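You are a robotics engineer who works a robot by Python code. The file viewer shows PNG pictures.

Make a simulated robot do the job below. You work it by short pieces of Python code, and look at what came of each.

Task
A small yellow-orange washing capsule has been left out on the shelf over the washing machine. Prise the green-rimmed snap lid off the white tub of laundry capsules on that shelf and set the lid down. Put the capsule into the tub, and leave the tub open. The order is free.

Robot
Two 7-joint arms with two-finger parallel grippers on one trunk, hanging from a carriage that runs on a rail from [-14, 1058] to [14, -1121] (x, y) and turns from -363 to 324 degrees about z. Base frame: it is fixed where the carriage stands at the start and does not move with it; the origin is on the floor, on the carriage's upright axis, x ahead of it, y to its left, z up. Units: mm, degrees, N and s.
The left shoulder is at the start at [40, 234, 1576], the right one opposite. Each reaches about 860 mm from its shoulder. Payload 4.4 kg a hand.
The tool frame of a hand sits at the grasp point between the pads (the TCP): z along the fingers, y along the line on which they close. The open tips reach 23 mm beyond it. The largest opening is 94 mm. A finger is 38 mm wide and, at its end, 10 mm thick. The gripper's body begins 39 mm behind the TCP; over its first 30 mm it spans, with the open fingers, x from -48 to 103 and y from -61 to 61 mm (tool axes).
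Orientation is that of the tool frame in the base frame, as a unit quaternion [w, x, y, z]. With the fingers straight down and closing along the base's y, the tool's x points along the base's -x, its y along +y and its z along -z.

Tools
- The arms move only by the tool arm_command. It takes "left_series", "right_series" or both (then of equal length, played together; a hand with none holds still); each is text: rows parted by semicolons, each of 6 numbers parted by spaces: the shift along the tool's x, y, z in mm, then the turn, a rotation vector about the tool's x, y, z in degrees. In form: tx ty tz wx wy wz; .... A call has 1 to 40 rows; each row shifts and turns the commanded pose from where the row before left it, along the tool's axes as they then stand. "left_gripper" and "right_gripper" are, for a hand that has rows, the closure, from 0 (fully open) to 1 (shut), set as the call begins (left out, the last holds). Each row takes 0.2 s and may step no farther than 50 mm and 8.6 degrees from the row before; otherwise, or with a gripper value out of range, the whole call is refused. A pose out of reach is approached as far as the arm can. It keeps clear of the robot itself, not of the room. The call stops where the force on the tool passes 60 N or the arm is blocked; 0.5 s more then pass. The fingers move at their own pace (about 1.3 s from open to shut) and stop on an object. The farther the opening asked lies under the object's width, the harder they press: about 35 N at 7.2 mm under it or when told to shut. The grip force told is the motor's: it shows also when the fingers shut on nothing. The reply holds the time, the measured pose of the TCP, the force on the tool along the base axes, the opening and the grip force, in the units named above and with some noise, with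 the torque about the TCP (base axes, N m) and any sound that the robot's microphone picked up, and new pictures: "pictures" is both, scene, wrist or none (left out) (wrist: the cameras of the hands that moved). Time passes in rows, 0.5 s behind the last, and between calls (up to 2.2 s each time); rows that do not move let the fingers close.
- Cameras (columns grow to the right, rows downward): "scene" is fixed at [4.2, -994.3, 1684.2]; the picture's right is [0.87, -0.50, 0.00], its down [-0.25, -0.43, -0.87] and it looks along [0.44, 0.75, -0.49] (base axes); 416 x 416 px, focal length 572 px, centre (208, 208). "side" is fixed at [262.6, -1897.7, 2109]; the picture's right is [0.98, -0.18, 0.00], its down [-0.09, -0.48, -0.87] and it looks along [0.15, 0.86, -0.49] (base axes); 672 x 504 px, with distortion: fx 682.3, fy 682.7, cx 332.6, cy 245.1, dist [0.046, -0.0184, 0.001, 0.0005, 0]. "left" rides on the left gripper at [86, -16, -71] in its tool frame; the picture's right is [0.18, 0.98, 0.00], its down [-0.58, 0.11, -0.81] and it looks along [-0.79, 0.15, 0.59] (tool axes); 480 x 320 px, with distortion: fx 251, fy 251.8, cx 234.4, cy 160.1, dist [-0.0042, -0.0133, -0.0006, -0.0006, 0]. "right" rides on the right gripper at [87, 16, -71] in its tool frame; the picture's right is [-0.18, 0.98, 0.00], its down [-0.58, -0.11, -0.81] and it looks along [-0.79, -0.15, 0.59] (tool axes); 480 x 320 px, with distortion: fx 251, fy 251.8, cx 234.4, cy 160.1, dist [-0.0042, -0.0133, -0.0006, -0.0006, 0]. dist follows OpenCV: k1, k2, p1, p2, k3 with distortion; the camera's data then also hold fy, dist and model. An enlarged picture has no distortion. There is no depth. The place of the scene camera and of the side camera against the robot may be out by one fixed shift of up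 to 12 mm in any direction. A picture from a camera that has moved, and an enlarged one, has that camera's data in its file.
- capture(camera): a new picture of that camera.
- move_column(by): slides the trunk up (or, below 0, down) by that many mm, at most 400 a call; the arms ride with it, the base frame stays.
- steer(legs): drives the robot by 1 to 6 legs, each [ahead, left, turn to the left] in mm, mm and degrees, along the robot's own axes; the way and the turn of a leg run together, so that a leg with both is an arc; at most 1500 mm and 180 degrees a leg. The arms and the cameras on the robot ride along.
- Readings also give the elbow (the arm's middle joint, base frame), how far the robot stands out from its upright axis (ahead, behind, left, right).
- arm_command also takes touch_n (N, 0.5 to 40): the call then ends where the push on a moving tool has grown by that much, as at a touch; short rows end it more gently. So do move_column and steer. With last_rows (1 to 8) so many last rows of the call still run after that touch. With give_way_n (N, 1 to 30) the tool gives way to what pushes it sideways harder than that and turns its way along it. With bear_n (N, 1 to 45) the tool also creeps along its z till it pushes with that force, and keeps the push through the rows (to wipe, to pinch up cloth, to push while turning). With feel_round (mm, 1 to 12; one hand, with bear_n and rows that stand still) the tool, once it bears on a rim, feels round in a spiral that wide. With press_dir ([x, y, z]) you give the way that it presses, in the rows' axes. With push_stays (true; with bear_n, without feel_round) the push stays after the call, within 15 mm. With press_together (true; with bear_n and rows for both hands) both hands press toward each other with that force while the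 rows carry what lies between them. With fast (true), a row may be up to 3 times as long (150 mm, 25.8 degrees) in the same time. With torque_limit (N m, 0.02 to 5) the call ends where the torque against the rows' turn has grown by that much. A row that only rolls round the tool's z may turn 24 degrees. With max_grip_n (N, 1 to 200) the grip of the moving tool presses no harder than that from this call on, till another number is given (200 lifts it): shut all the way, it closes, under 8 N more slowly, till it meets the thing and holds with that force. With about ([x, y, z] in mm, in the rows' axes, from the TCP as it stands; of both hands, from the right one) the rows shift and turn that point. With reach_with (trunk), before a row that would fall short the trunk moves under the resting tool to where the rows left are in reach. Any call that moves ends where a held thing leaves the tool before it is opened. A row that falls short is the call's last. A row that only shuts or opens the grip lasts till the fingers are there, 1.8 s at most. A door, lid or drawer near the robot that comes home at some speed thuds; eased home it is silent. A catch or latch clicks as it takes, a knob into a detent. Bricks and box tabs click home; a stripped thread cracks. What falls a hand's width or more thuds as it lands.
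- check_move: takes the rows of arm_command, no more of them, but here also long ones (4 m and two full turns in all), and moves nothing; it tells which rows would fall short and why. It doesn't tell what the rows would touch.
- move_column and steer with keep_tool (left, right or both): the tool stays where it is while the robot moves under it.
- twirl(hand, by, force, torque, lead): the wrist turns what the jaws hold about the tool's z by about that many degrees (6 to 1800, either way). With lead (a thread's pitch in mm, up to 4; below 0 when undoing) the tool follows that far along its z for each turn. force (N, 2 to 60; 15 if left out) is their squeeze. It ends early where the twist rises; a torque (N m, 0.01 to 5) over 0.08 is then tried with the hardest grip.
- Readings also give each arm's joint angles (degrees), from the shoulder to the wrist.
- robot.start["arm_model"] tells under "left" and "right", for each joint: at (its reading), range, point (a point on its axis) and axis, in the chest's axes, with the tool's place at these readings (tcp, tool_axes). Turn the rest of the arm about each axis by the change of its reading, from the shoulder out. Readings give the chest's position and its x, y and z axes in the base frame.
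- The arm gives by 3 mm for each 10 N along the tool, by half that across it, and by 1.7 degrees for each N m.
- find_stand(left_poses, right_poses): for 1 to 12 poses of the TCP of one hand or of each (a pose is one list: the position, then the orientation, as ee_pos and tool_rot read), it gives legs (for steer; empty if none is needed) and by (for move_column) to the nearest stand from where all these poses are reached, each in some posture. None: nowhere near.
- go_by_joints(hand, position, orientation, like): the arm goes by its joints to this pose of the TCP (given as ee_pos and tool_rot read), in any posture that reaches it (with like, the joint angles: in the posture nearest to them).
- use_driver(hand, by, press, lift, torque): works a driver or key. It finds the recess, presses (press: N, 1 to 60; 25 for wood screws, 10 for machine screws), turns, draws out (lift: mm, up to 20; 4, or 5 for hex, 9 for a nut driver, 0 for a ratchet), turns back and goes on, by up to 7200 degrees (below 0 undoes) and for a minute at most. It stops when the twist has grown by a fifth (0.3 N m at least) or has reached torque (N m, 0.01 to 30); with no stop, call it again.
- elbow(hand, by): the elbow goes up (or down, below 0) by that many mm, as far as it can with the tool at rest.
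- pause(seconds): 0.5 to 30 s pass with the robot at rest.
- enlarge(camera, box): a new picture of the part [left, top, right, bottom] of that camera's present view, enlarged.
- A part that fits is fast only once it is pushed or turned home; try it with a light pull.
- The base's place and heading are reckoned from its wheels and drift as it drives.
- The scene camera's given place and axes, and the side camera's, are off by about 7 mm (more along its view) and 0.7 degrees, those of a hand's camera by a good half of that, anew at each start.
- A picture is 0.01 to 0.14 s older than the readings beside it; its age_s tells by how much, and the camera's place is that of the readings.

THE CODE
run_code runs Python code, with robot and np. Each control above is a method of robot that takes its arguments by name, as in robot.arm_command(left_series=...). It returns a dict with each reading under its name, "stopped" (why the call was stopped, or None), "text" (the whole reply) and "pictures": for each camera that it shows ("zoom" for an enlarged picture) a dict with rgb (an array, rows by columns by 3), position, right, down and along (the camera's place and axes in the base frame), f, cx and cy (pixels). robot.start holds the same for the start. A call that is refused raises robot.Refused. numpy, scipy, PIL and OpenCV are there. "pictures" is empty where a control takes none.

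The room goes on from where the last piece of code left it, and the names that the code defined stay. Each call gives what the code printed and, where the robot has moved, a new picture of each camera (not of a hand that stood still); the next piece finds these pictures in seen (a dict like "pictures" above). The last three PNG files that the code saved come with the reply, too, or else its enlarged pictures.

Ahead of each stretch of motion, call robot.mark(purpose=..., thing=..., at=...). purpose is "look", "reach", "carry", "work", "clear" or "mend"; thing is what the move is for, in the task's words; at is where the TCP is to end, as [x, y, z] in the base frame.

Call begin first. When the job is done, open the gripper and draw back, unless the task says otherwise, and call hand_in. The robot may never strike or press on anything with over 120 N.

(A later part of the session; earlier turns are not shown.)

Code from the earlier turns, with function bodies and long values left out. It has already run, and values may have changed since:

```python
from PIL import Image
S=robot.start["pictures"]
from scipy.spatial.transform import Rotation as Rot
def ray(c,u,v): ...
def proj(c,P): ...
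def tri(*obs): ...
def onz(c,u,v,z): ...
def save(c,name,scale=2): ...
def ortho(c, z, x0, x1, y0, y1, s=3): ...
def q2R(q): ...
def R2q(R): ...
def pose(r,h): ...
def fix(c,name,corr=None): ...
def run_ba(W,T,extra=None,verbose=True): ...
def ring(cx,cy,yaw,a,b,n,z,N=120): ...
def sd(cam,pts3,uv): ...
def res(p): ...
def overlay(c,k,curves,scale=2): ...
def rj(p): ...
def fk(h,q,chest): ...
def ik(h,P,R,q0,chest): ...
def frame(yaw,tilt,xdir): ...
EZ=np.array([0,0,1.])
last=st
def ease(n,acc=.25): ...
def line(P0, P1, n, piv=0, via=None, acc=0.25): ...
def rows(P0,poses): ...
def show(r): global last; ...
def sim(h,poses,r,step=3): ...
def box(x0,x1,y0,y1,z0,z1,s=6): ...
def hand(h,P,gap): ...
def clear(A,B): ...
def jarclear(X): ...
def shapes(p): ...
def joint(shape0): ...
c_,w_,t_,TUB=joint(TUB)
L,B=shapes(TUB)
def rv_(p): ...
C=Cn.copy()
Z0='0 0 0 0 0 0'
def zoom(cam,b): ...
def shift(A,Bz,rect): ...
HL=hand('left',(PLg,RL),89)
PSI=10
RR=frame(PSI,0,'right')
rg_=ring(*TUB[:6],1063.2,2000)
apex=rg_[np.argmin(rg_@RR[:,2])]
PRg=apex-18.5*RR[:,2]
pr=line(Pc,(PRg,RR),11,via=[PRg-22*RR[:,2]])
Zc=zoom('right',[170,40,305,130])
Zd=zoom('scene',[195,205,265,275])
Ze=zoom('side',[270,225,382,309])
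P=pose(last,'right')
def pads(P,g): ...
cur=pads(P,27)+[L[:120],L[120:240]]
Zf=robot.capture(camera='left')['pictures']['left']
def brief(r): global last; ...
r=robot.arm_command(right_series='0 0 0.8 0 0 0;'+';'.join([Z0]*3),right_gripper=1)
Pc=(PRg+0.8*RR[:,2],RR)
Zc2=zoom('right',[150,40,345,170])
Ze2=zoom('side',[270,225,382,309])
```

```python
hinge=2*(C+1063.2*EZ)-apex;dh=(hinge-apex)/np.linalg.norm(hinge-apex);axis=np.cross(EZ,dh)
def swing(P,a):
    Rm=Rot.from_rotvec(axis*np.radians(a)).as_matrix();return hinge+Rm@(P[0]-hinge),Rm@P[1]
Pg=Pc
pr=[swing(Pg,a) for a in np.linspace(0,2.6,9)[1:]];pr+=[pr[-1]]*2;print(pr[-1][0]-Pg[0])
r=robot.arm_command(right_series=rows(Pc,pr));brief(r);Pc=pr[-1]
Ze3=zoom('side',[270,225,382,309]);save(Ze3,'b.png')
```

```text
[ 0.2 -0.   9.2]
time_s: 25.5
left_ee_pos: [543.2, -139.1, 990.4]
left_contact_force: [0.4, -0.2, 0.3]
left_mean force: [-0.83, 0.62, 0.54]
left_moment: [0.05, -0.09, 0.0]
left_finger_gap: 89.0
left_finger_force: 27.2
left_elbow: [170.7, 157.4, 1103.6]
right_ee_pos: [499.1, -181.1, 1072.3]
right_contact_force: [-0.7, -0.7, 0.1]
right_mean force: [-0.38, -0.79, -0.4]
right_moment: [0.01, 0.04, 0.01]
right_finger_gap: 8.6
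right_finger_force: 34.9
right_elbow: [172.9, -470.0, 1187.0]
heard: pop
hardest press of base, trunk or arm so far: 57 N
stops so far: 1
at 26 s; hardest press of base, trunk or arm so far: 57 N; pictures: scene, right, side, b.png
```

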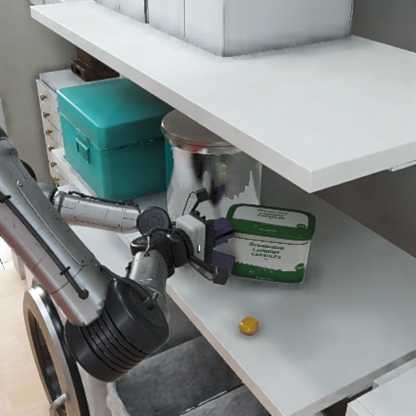

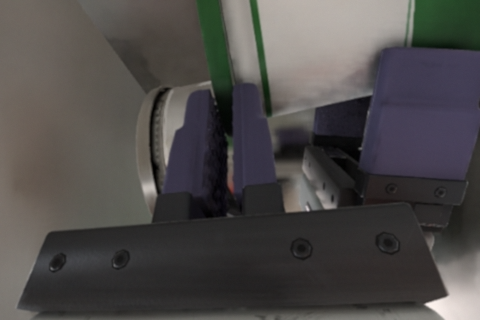

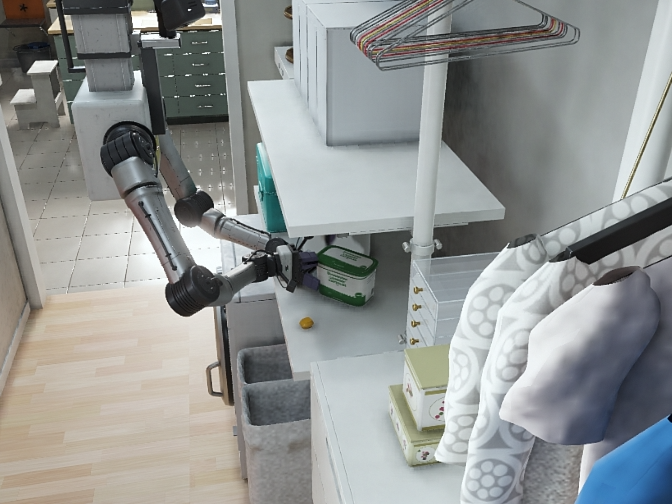

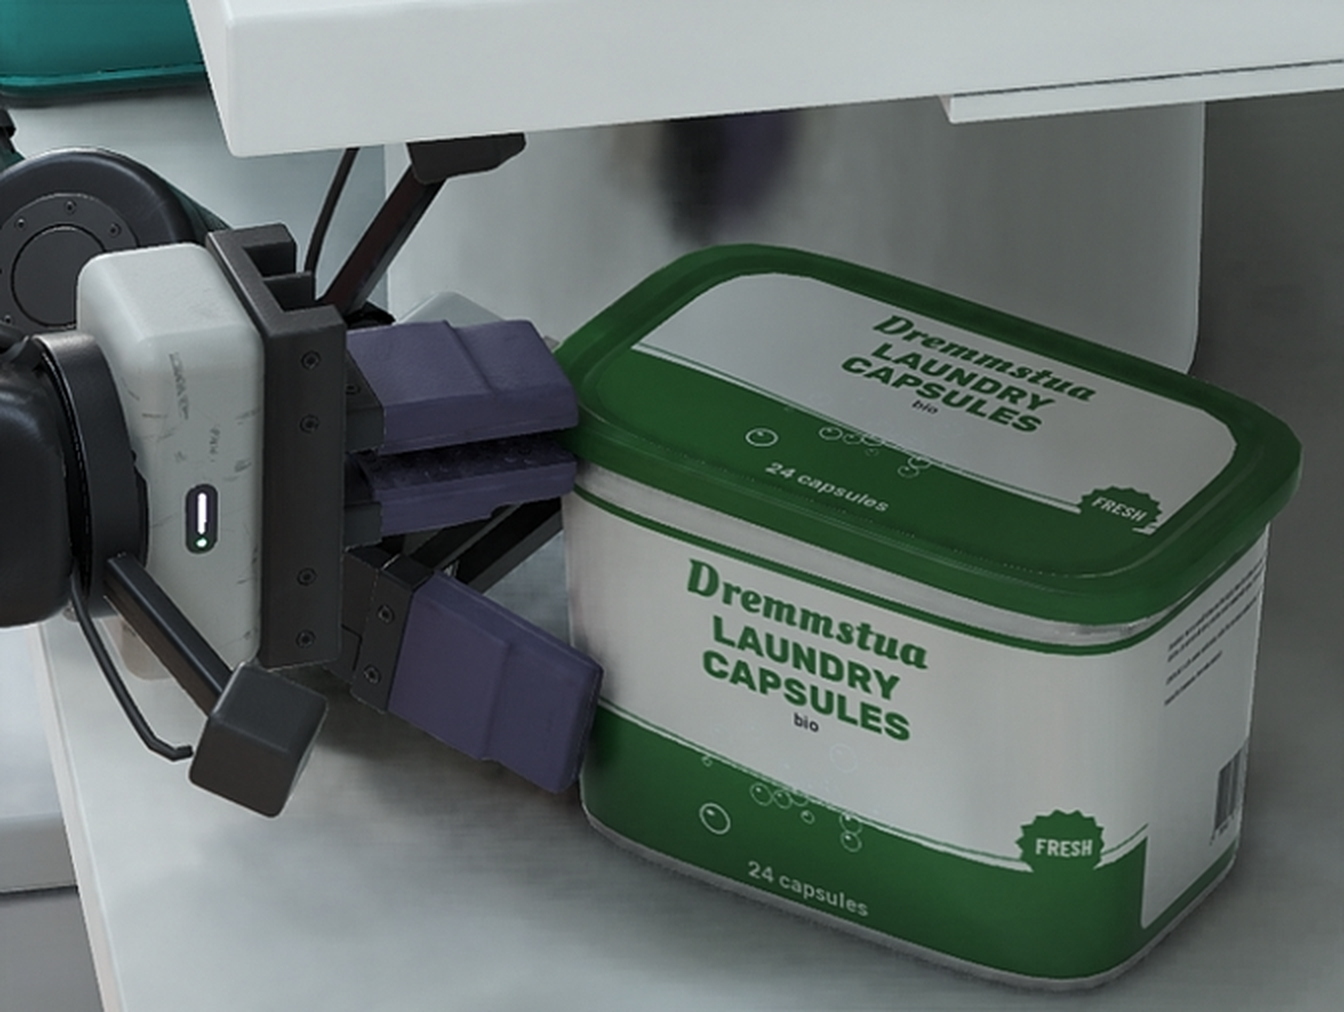

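```python
Pup=(Pg[0]+28*EZ,RR)
pr=line(Pc,Pup,6)
robot.mark(purpose="carry",thing="green-rimmed snap lid",at=Pup[0].tolist())
r=robot.arm_command(right_series=rows(Pc,pr));brief(r);Pc=pr[-1]
Ze4=zoom('side',[270,225,382,309]);Za4=zoom('scene',[215,180,325,290])
Image.fromarray(overlay(Ze4,'side',[L[:120]+28*EZ,L[240:]+28*EZ])).save('a.png');Image.fromarray(overlay(Za4,'scene',[L[:120]+28*EZ,L[240:]+28*EZ])).save('b.png')
```

```text
time_s: 27.2
left_ee_pos: [543.5, -139.1, 990.4]
left_contact_force: [0.0, -0.8, -0.4]
left_moment: [0.1, -0.02, 0.06]
left_finger_gap: 89.0
left_finger_force: 27.2
left_elbow: [172.6, 156.1, 1102.9]
right_ee_pos: [498.3, -179.0, 1090.9]
right_contact_force: [0.3, 1.1, 0.4]
right_moment: [0.02, 0.0, -0.02]
right_finger_gap: 8.6
right_finger_force: 34.4
right_elbow: [177.4, -475.9, 1191.7]
hardest press of base, trunk or arm so far: 57 N
stops so far: 1
at 27 s; hardest press of base, trunk or arm so far: 57 N; pictures: scene, right, side, a.png, b.png
```

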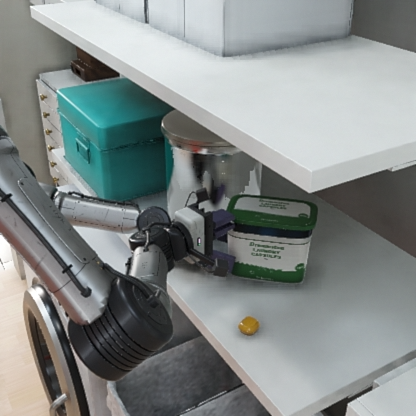

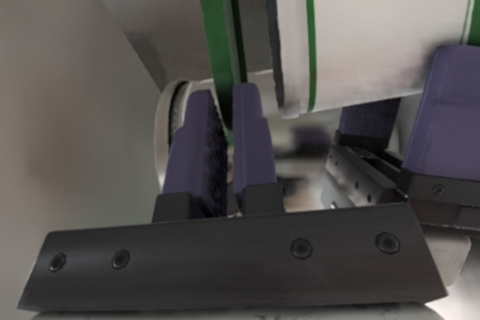

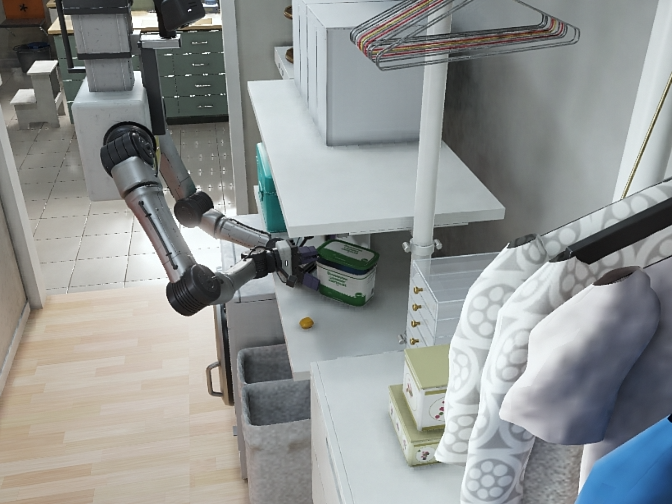

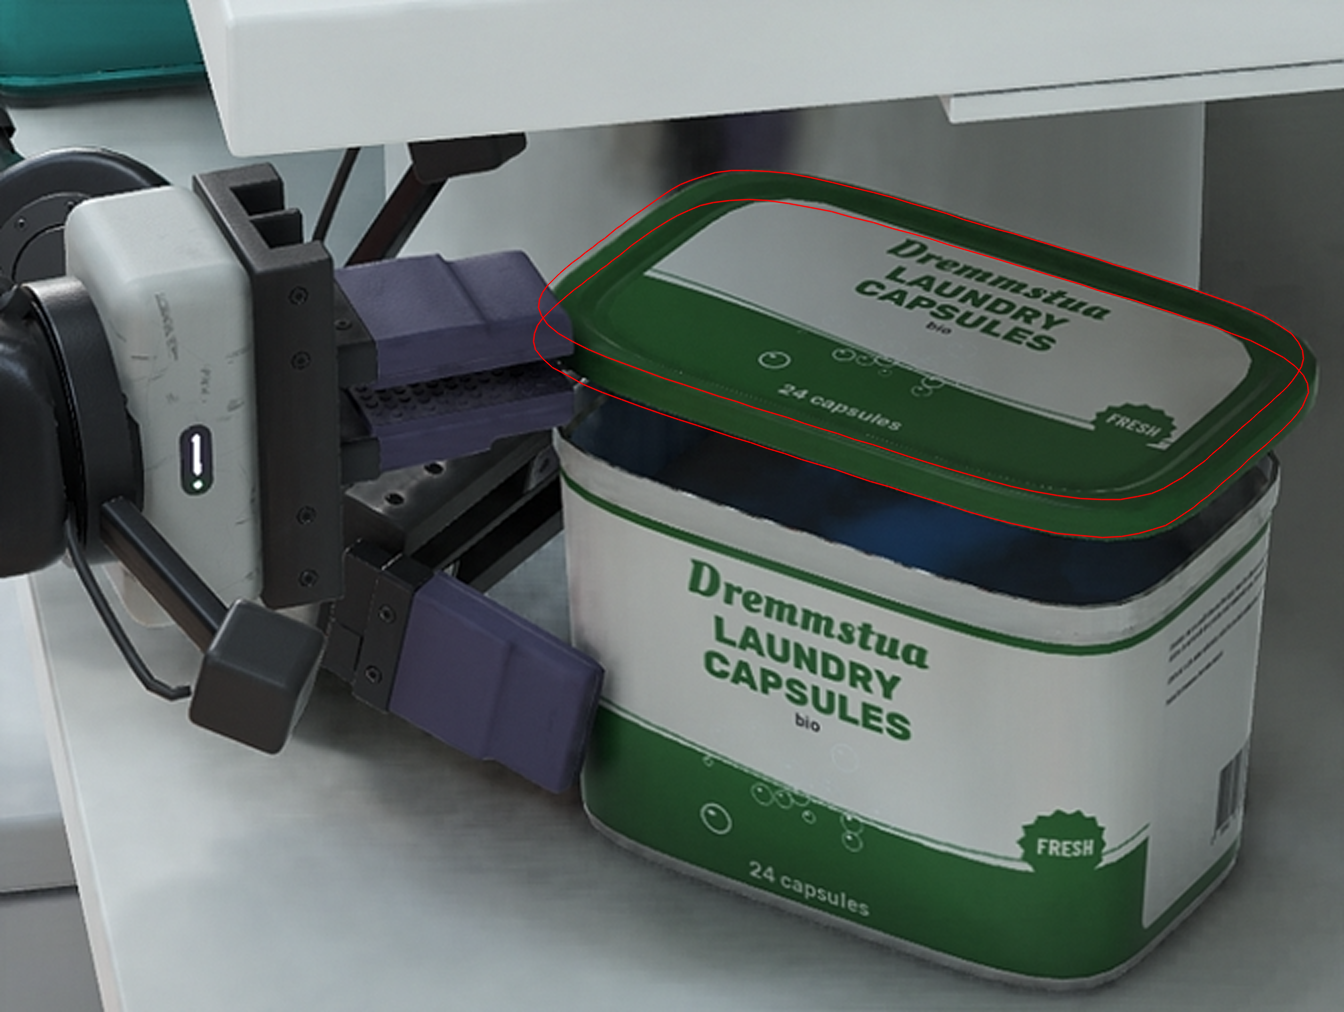

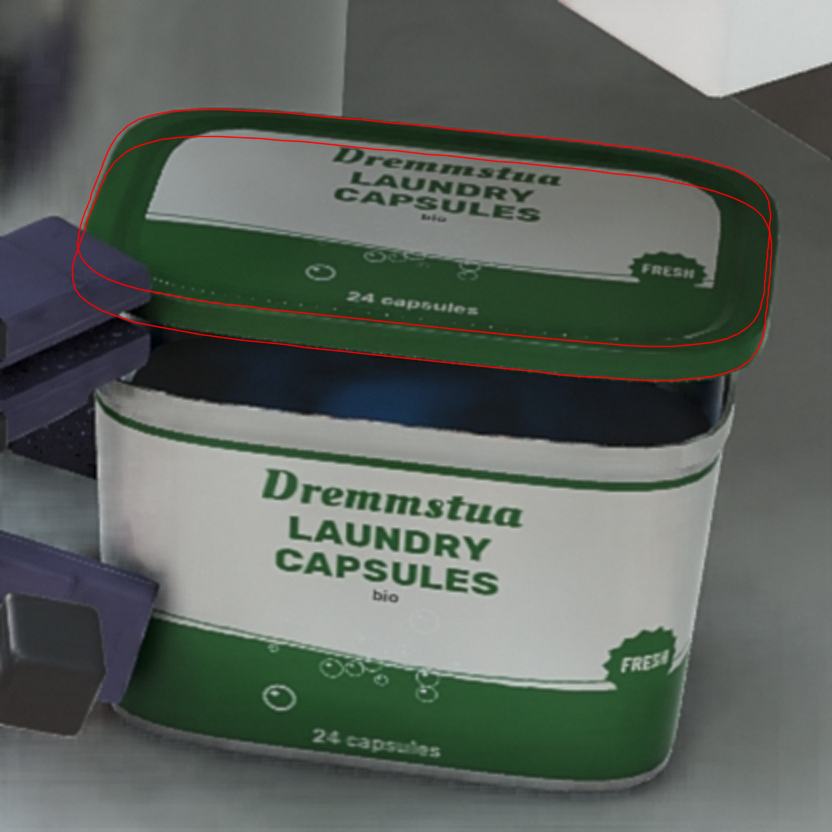

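```python
Zc3=zoom('right',[150,40,345,170])
def g(im,gm=.55): return (255*(im/255.)**gm).astype(np.uint8)
Image.fromarray(g(np.hstack([Zc2['rgb'][:,80:320],Zc3['rgb'][:,80:320]]))).resize((1440,960),Image.LANCZOS).save('a.png')
Zd3=zoom('scene',[195,195,265,265]);Image.fromarray(g(Zd3['rgb'])).resize((1040,1040),Image.LANCZOS).save('b.png')
Zf3=robot.capture(camera='left')['pictures']['left'];Image.fromarray(overlay(Zf3,'left',[B[240:],B[:120]])).save('c.png')
for n,a,b in(('bublid',(320,272),(774,360)),('freshlid',(668,271),(1135,422)),('lab3',(145,219),(645,273))):
    p,e=tri((fix(Za4,'scene'),a[0]/2,a[1]/2),(fix(Ze4,'side'),b[0]/2,b[1]/2));print(n,p-w_[n],e)
```

```text
bublid [ 2.7  1.3 26.9] [0.1, 0.1]
freshlid [ 2.7  0.9 26.6] [0.3, 0.3]
lab3 [ 3.3  2.  26.7] [0.2, 0.2]
at 27 s; hardest press of base, trunk or arm so far: 57 N; pictures: a.png, b.png, c.png
```

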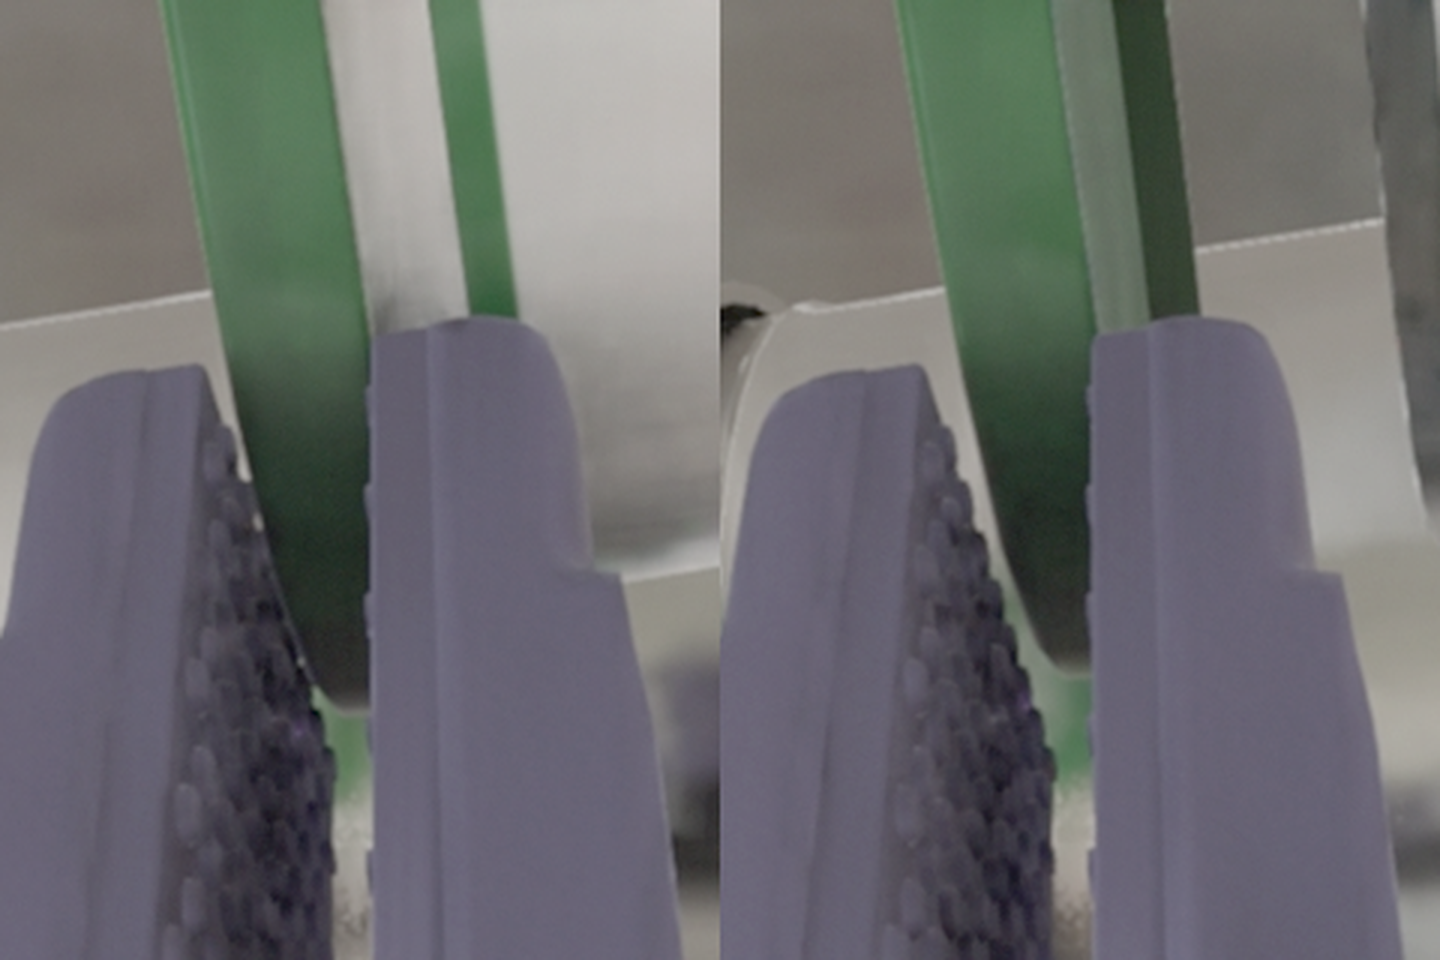

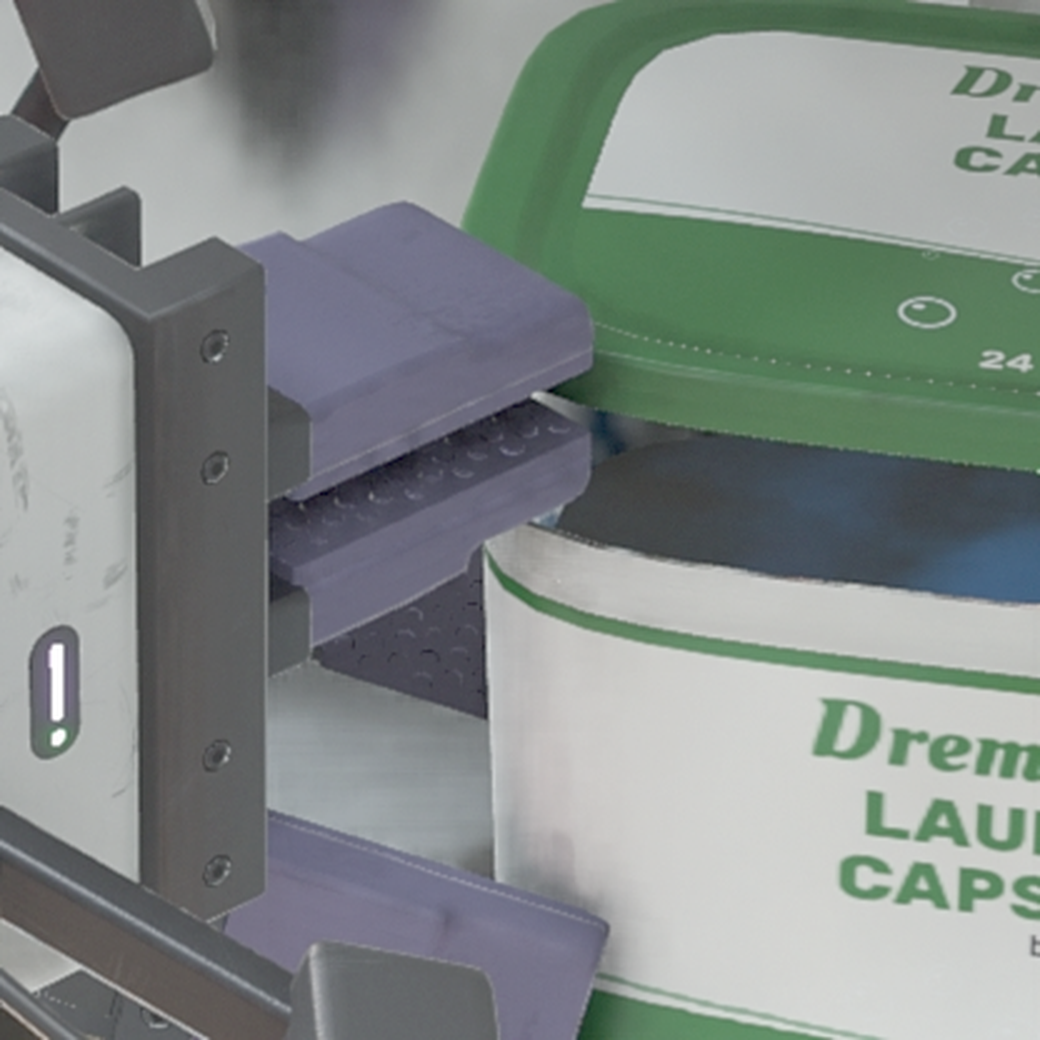

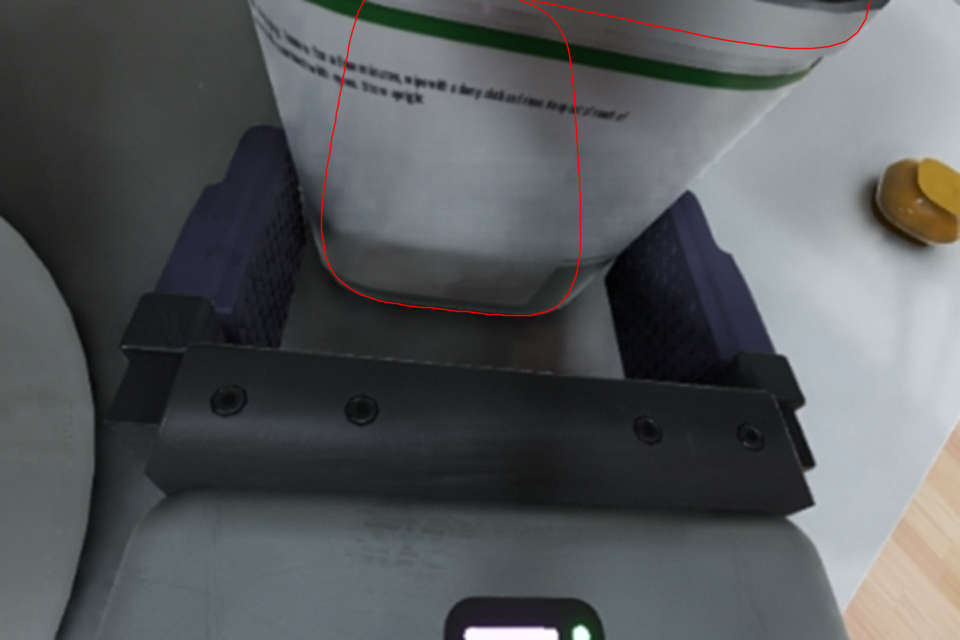

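```python
r=robot.pause(seconds=1.0);brief(r)
Zc4=zoom('right',[150,40,345,170]);Zd4=zoom('scene',[195,195,265,265]);Ze5=zoom('side',[270,225,382,309])
print('scene lid',shift(Zd3,Zd4,(350,105,395,140)),'hand',shift(Zd3,Zd4,(60,120,105,200)))
print('side lid',shift(Ze4,Ze5,(420,115,560,180)),'hand',shift(Ze4,Ze5,(130,130,170,200)))
Image.fromarray(g(np.hstack([Zc3['rgb'][:,80:320],Zc4['rgb'][:,80:320]]))).resize((1440,960),Image.LANCZOS).save('a.png')
```

```text
time_s: 28.2
left_ee_pos: [543.4, -139.1, 990.4]
left_contact_force: [0.3, -0.4, -0.6]
left_mean force: [-0.09, 0.02, 0.03]
left_moment: [0.15, -0.06, 0.12]
left_finger_gap: 89.0
left_finger_force: 26.5
left_elbow: [172.6, 156.1, 1102.9]
right_ee_pos: [498.5, -178.9, 1091.0]
right_contact_force: [0.0, 0.5, 0.3]
right_mean force: [0.26, -0.17, -0.19]
right_moment: [0.02, 0.01, -0.01]
right_finger_gap: 8.5
right_finger_force: 35.3
right_elbow: [177.4, -475.9, 1191.7]
hardest press of base, trunk or arm so far: 57 N
stops so far: 1 

scene lid (1, 0, 0.9) hand (1, -1, 0.73)
side lid (1, 0, 0.97) hand (1, 0, 0.97)
at 28 s; hardest press of base, trunk or arm so far: 57 N; pictures: scene, side, a.png
```

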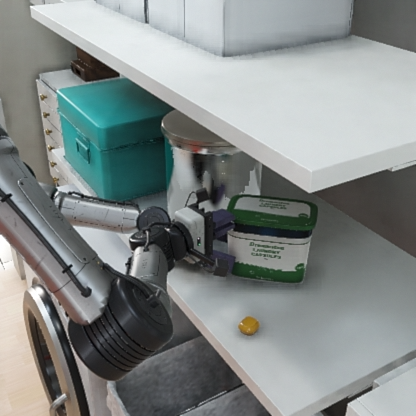

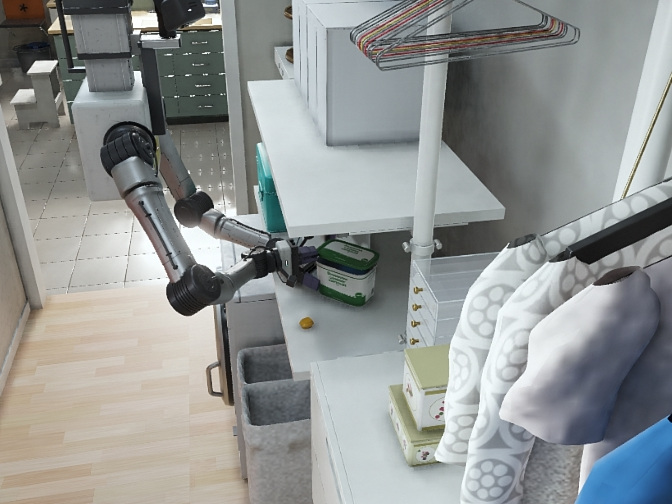

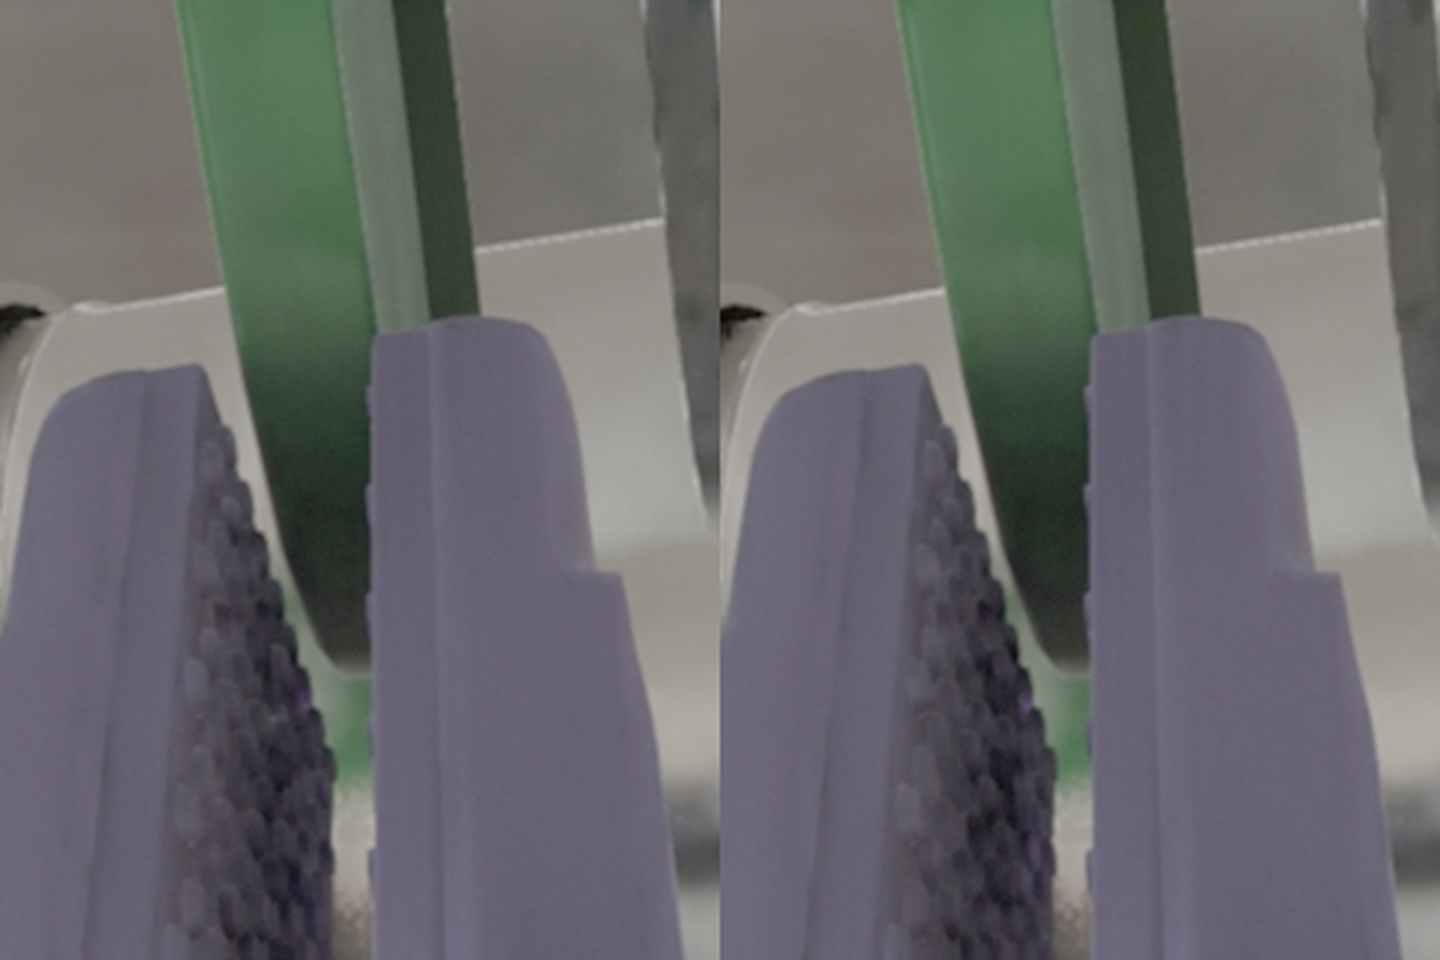

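```python
P=pose(last,'right')
LidT=(ring(*TUB[:6],1059.1,200)+[3.0,1.3,27]-P[0])@P[1]   # lid's lower edge in the tool frame
print(LidT[:,2].min(),LidT[np.argmin(LidT[:,2])])
Zs=zoom('scene',[170,290,296,416]);Zs2=zoom('side',[255,300,367,384])
Image.fromarray(np.hstack([ortho(fix(c,k),949,370,520,-560,-300,2.2) for c,k in((Zs,'scene'),(Zs2,'side'),(S['right'],'right'))])).save('a.png')
CAP=np.array([468.4,-336.2,959.5]);capring=ring(CAP[0],CAP[1],22,19,18,3.5,959)
edge=lambda y:408-0.0128*(y+527)
for psi in(10,20,25,30,35,42):
    R=frame(psi,0,'right');tip=np.array([(19,0,23),(-19,0,23)])@R.T;Lw=LidT@R.T
    y=-527-Lw[:,1].min();x=edge(y)-3-tip[:,0].max();Lw=Lw+[x,y,0]
    print(psi,round(x),round(y),'overhang',round(edge(y)-Lw[:,0].min(),1),'to capsule',round(clear(Lw[:,:2],capring[:,:2]),1),'centre',Lw.mean(0)[:2],'ymax',Lw[np.argmax(Lw[:,1])][:2])
```

```text
22.217176903645882 [ 0.3  5.  22.2]
10 378 -422 overhang 7.4 to capsule 0.2 centre [ 490.6 -438.8] ymax [ 457.9 -350.7]
20 376 -449 overhang 11.5 to capsule 9.7 centre [ 489.9 -445.3] ymax [ 447.8 -363.6]
25 375 -463 overhang 13.7 to capsule 18.5 centre [ 488.6 -449.2] ymax [ 442.5 -371.5]
30 375 -477 overhang 16.0 to capsule 27.8 centre [ 486.6 -453.5] ymax [ 437.1 -380. ]
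35 375 -491 overhang 18.4 to capsule 37.1 centre [ 484. -458.] ymax [ 431.5 -389.1]
42 375 -511 overhang 21.9 to capsule 49.4 centre [ 479.4 -464.6] ymax [ 425.8 -402.2]
at 28 s; hardest press of base, trunk or arm so far: 57 N; pictures: a.png
```

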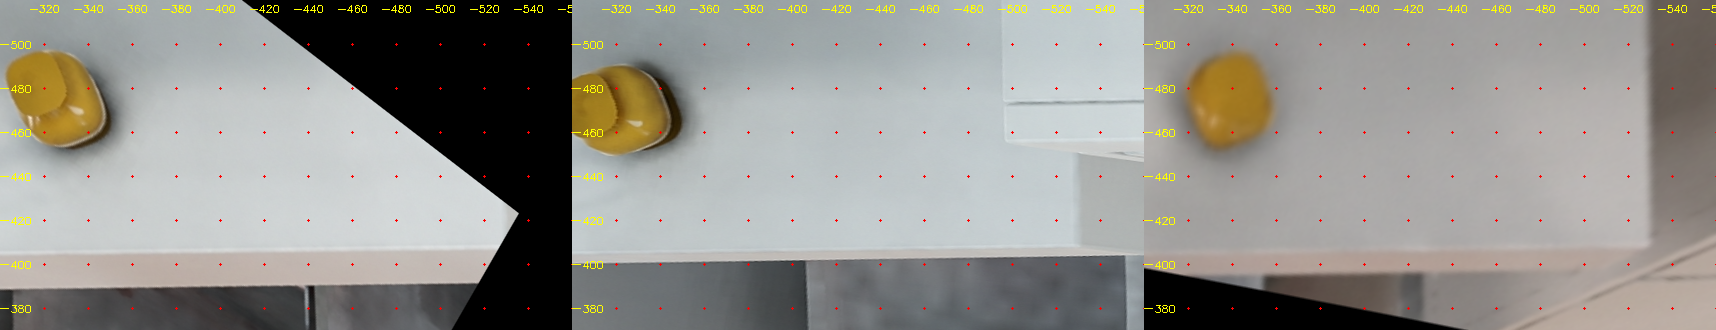

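```python
def lidedge():
    z=zoom('right',[190,105,270,158]);return z
E0=lidedge()
Rp=frame(28,0,'right');Ppl=(np.array([375.5,-471,953.8]),Rp)
P1=(Pc[0]+np.array([-12,-34,0]),frame(13,0,'right'))
robot.mark(purpose="carry",thing="green-rimmed snap lid",at=Ppl[0].tolist())
pr=line(Pc,P1,7,acc=.45)
r=robot.arm_command(right_series=rows(Pc,pr));brief(r);Pc=pr[-1]
E1=lidedge()
Image.fromarray(g(np.hstack([E0['rgb'][:,80:320],E1['rgb'][:,80:320]]))).resize((1440,960),Image.LANCZOS).save('a.png')
```

```text
time_s: 29.8
left_ee_pos: [543.4, -139.1, 990.4]
left_contact_force: [-0.3, -0.1, 0.8]
left_moment: [0.09, -0.03, 0.07]
left_finger_gap: 89.0
left_finger_force: 26.9
left_elbow: [172.6, 156.1, 1102.9]
right_ee_pos: [487.4, -213.0, 1090.2]
right_contact_force: [0.0, 0.1, 0.0]
right_moment: [-0.02, 0.01, -0.03]
right_finger_gap: 8.5
right_finger_force: 34.9
right_elbow: [159.0, -499.8, 1212.8]
hardest press of base, trunk or arm so far: 57 N
stops so far: 1
at 30 s; hardest press of base, trunk or arm so far: 57 N; pictures: scene, right, side, a.png
```

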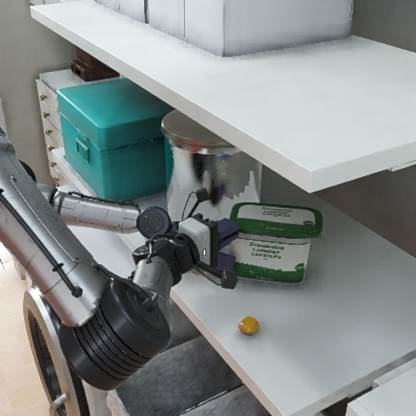

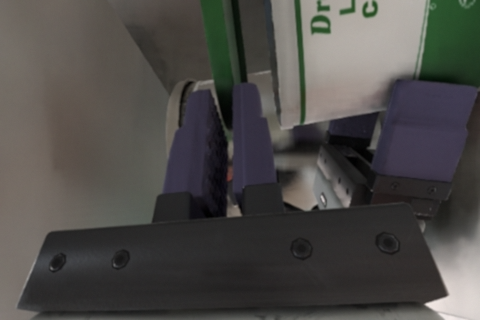

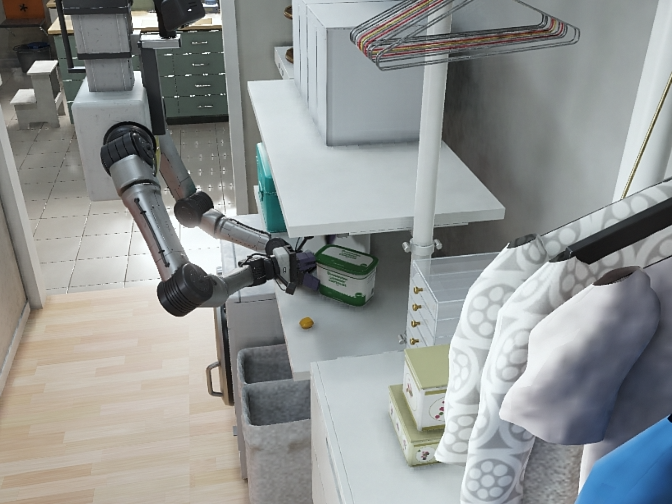

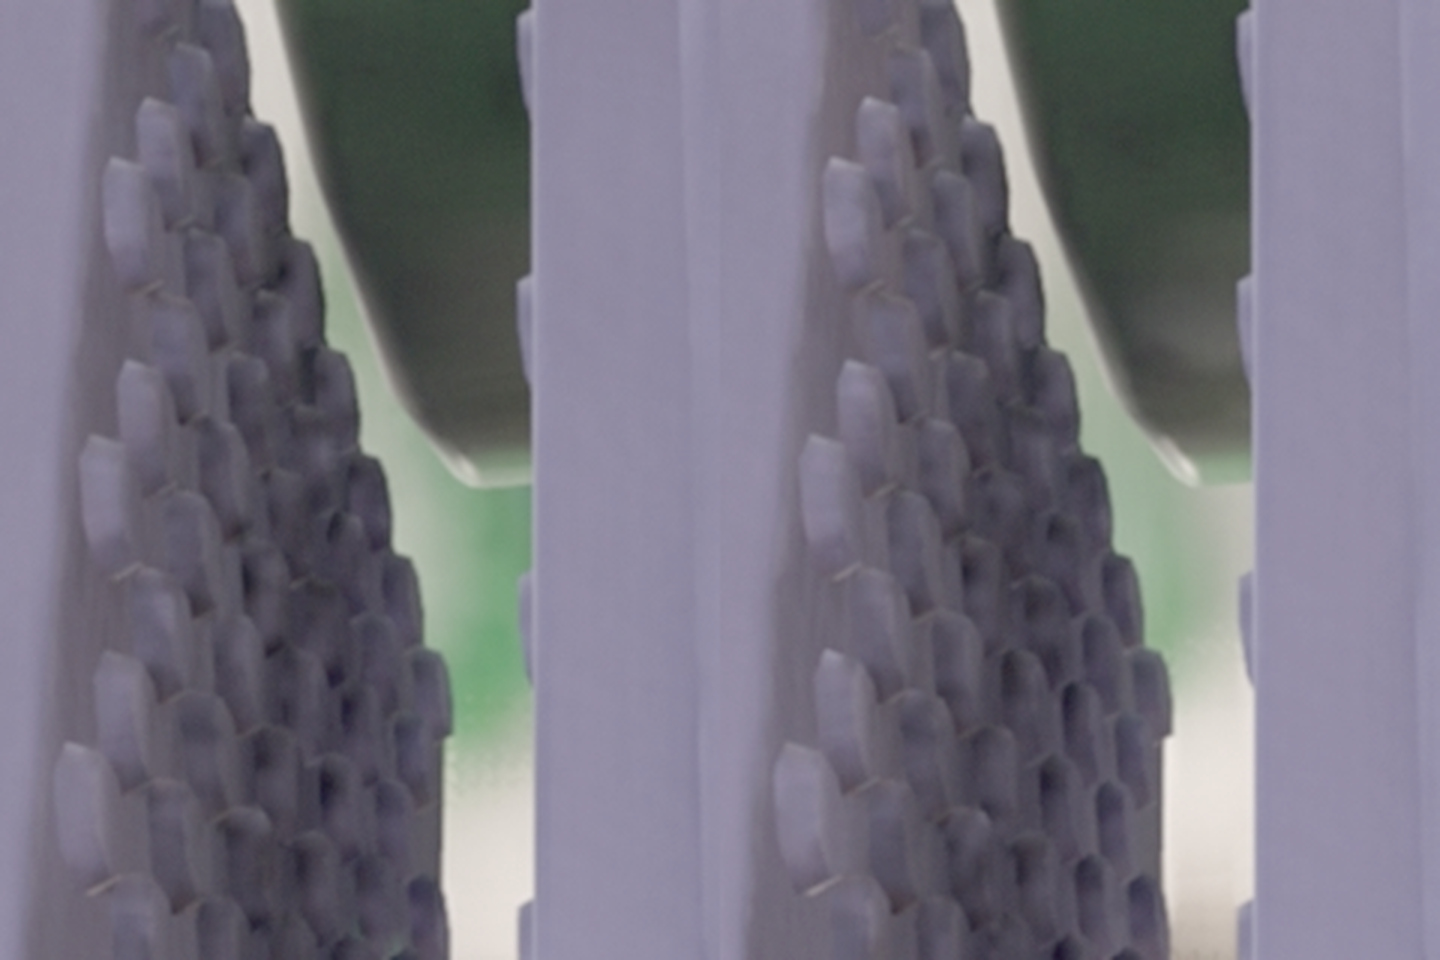

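```python
tubpts=np.vstack([ring(TUB[0],TUB[1],TUB[2],80+7*a,48.5+4.5*a,4.8,949+117*a,150) for a in np.linspace(0,1,20)])
cappts=np.vstack([ring(CAP[0],CAP[1],22,19*k,18*k,3.5,z,30) for z,k in((950,1),(960,1),(970,.75),(970,.3))])
def shelfclear(X):
    d=np.stack([np.maximum(edge(X[:,1])-X[:,0],0),np.maximum(-528-X[:,1],0),np.maximum(np.maximum(X[:,2]-949,921-X[:,2]),0)],1);return np.linalg.norm(d,axis=1).min()
Pab=(Ppl[0]+10*EZ,Rp)
pr=line(Pc,Pab,24,via=[[440,-320,1110],[380,-465,1075]],acc=.3)
cl=[]
for p in pr:
    H=hand('right',p,9);Lw=LidT@p[1].T+p[0]
    cl.append((int(clear(tubpts,Lw)),int(clear(cappts,np.vstack([Lw,H]))),int(shelfclear(H)),int(clear(HL,np.vstack([Lw,H])))))
print(cl);sim('right',pr,last,8)
ck=robot.check_move(right_series=rows(Pc,pr));print(ck['text'])
cl=np.array(cl)
if 'every row' in ck['text'] and cl[:,0].min()>=15 and cl[:,1].min()>=15 and cl[:,3].min()>=15 and cl[:,2].min()>=2:
    r=robot.arm_command(right_series=rows(Pc,pr));brief(r);Pc=pr[-1]
    Zs2=zoom('side',[250,300,362,384]);save(Zs2,'a.png');Zr=zoom('right',[150,0,390,160]);save(Zr,'b.png')
```

```text
[(19, 89, 94, 42), (19, 90, 95, 43), (20, 91, 96, 46), (22, 92, 97, 50), (23, 89, 98, 58), (23, 85, 98, 69), (23, 82, 98, 84), (22, 83, 97, 87), (29, 87, 94, 93), (44, 93, 91, 101), (61, 99, 86, 111), (78, 95, 81, 122), (94, 93, 75, 134), (110, 83, 69, 146), (125, 72, 63, 157), (137, 60, 57, 168), (148, 48, 53, 177), (155, 38, 44, 185), (160, 31, 32, 190), (163, 28, 21, 194), (164, 25, 12, 196), (164, 23, 6, 198), (165, 23, 3, 198), (165, 23, 2, 198)]
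0 [ 25.1  50.4 -71.2 109.2 -64.9 -49.3  23.8] 0.0 tcp [ 487.4 -214.8 1091.4] elb [ 159.7 -502.8 1213.4] wr [ 329.6 -251.4 1091.4] cam [ 434.3 -340.1 1091.4]
8 [ 20.6  67.  -72.3 110.3 -82.5 -46.4  48.5] 0.0 tcp [ 440.2 -322.3 1091.9] elb [ 109.8 -566.4 1286.9] wr [ 286.  -371.9 1091.9] cam [ 397.7 -451.5 1091.9]
16 [  17.6   71.7  -80.2   87.8 -113.1  -58.5   86.1] 0.0 tcp [ 384.5 -451.7 1022.2] elb [  89.2 -579.  1307.5] wr [ 237.7 -520.2 1022.1] cam [ 358.4 -585.2 1022.2]
23 [  17.5   63.9  -83.2   71.  -120.7  -65.6   95.2] 0.0 tcp [ 375.5 -471.   963.8] elb [ 101.2 -555.7 1263.1] wr [ 232.5 -547.1  963.8] cam [ 356.5 -605.7  963.8]
every row is in reach
time_s: 34.9
left_ee_pos: [543.3, -139.0, 990.4]
left_contact_force: [-0.8, 1.0, -0.5]
left_moment: [-0.08, 0.05, -0.09]
left_finger_gap: 89.0
left_finger_force: 26.8
left_elbow: [169.8, 154.7, 1100.7]
right_ee_pos: [374.0, -471.1, 962.6]
right_contact_force: [-0.4, -0.4, -0.3]
right_moment: [0.01, 0.05, 0.03]
right_finger_gap: 8.5
right_finger_force: 34.9
right_elbow: [97.1, -553.8, 1261.8]
hardest press of base, trunk or arm so far: 57 N
stops so far: 1
at 35 s; hardest press of base, trunk or arm so far: 57 N; pictures: scene, right, side, a.png, b.png
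```

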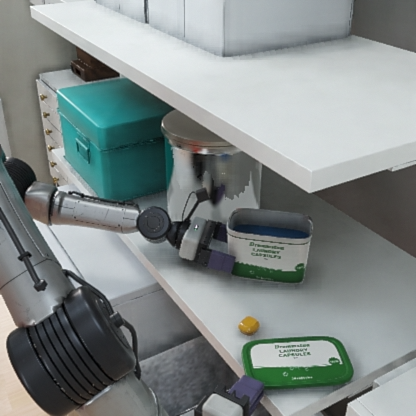

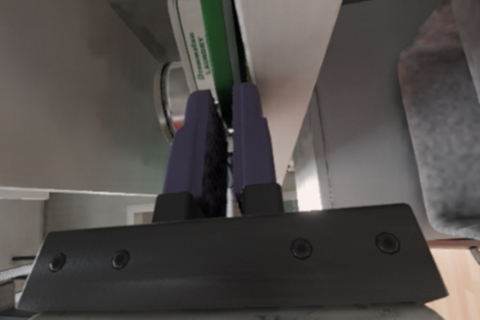

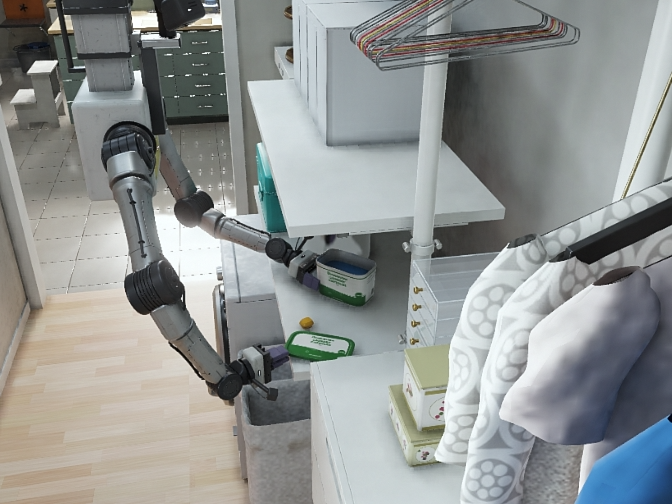

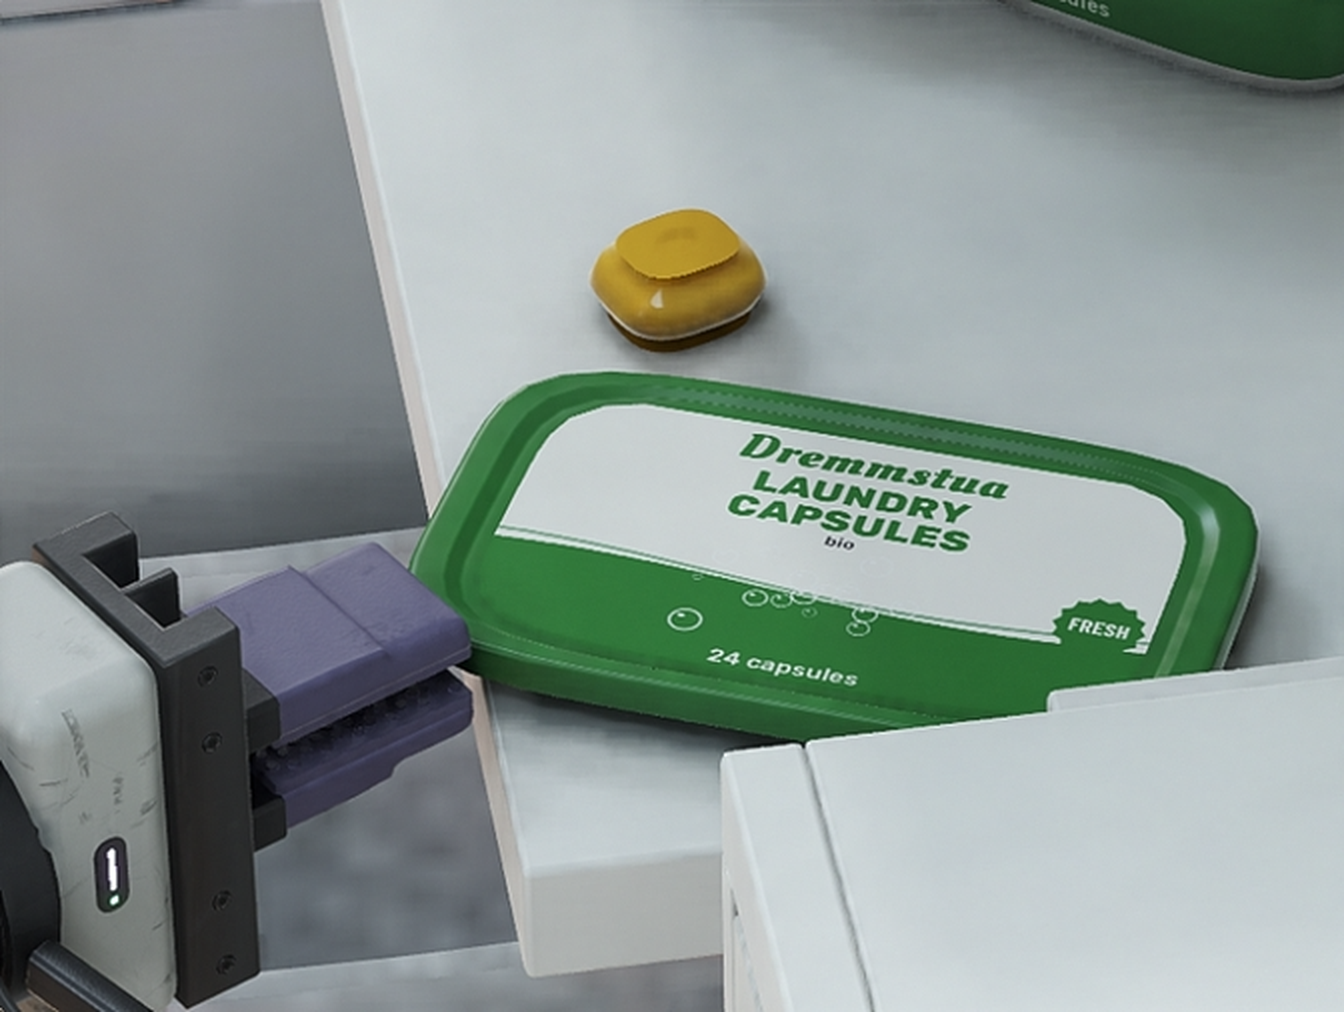

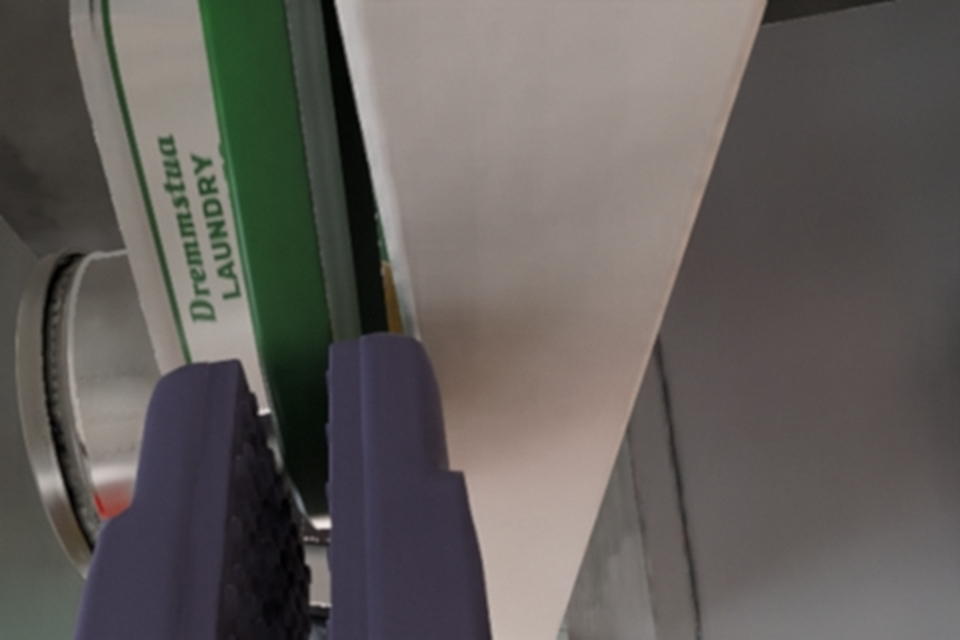

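```python
zs=[]
for u,v in((337,10),(372,170),(404,320)):
    o,d=ray(fix(Zr,'right'),u/2,v/2);p=o+d*(407.5-o[0])/d[0];print(p);zs.append(p[2])
P=pose(last,'right');low=(LidT@P[1].T+P[0])[:,2];print(low.min(),low.max())
dz=float(np.clip(low.mean()-np.mean(zs),6,10));print(dz)
pr=line(Pc,(Pc[0]-dz*EZ,Rp),5,acc=.4);pr+=[pr[-1]]*2
r=robot.arm_command(right_series=rows(Pc,pr),touch_n=2.5);brief(r);Pc=pr[-1] if r['stopped'] is None else pose(r,'right')
Zr=zoom('right',[150,0,390,160]);save(Zr,'b.png')
Zt=zoom('scene',[215,185,325,295]);save(Zt,'a.png')
Zt2=zoom('side',[290,225,402,309]);save(Zt2,'c.png')
```

```text
[ 407.5 -518.   948.8]
[ 407.5 -500.4  948.6]
[ 407.5 -472.9  948.4]
957.7165851185255 957.8556897477051
9.172793116390267
time_s: 36.7
left_ee_pos: [543.4, -139.0, 990.4]
left_contact_force: [0.5, 0.0, -1.2]
left_mean force: [0.4, 0.18, -0.22]
left_moment: [0.16, -0.05, -0.02]
left_finger_gap: 89.0
left_finger_force: 27.5
left_elbow: [169.8, 154.7, 1100.7]
right_ee_pos: [374.8, -471.7, 954.0]
right_contact_force: [0.6, -0.6, 1.0]
right_mean force: [-0.07, 0.56, 2.12]
right_moment: [0.03, -0.05, 0.04]
right_finger_gap: 8.5
right_finger_force: 34.8
right_elbow: [98.3, -548.0, 1255.6]
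hardest press of base, trunk or arm so far: 57 N
stops so far: 1
stopped in row 7 (right hand): the force on the tool changed by as much as was asked; the commanded pose now lies on the row's line, as far along as the tool got
at 37 s; hardest press of base, trunk or arm so far: 57 N; pictures: scene, right, side, b.png, a.png, c.png
```

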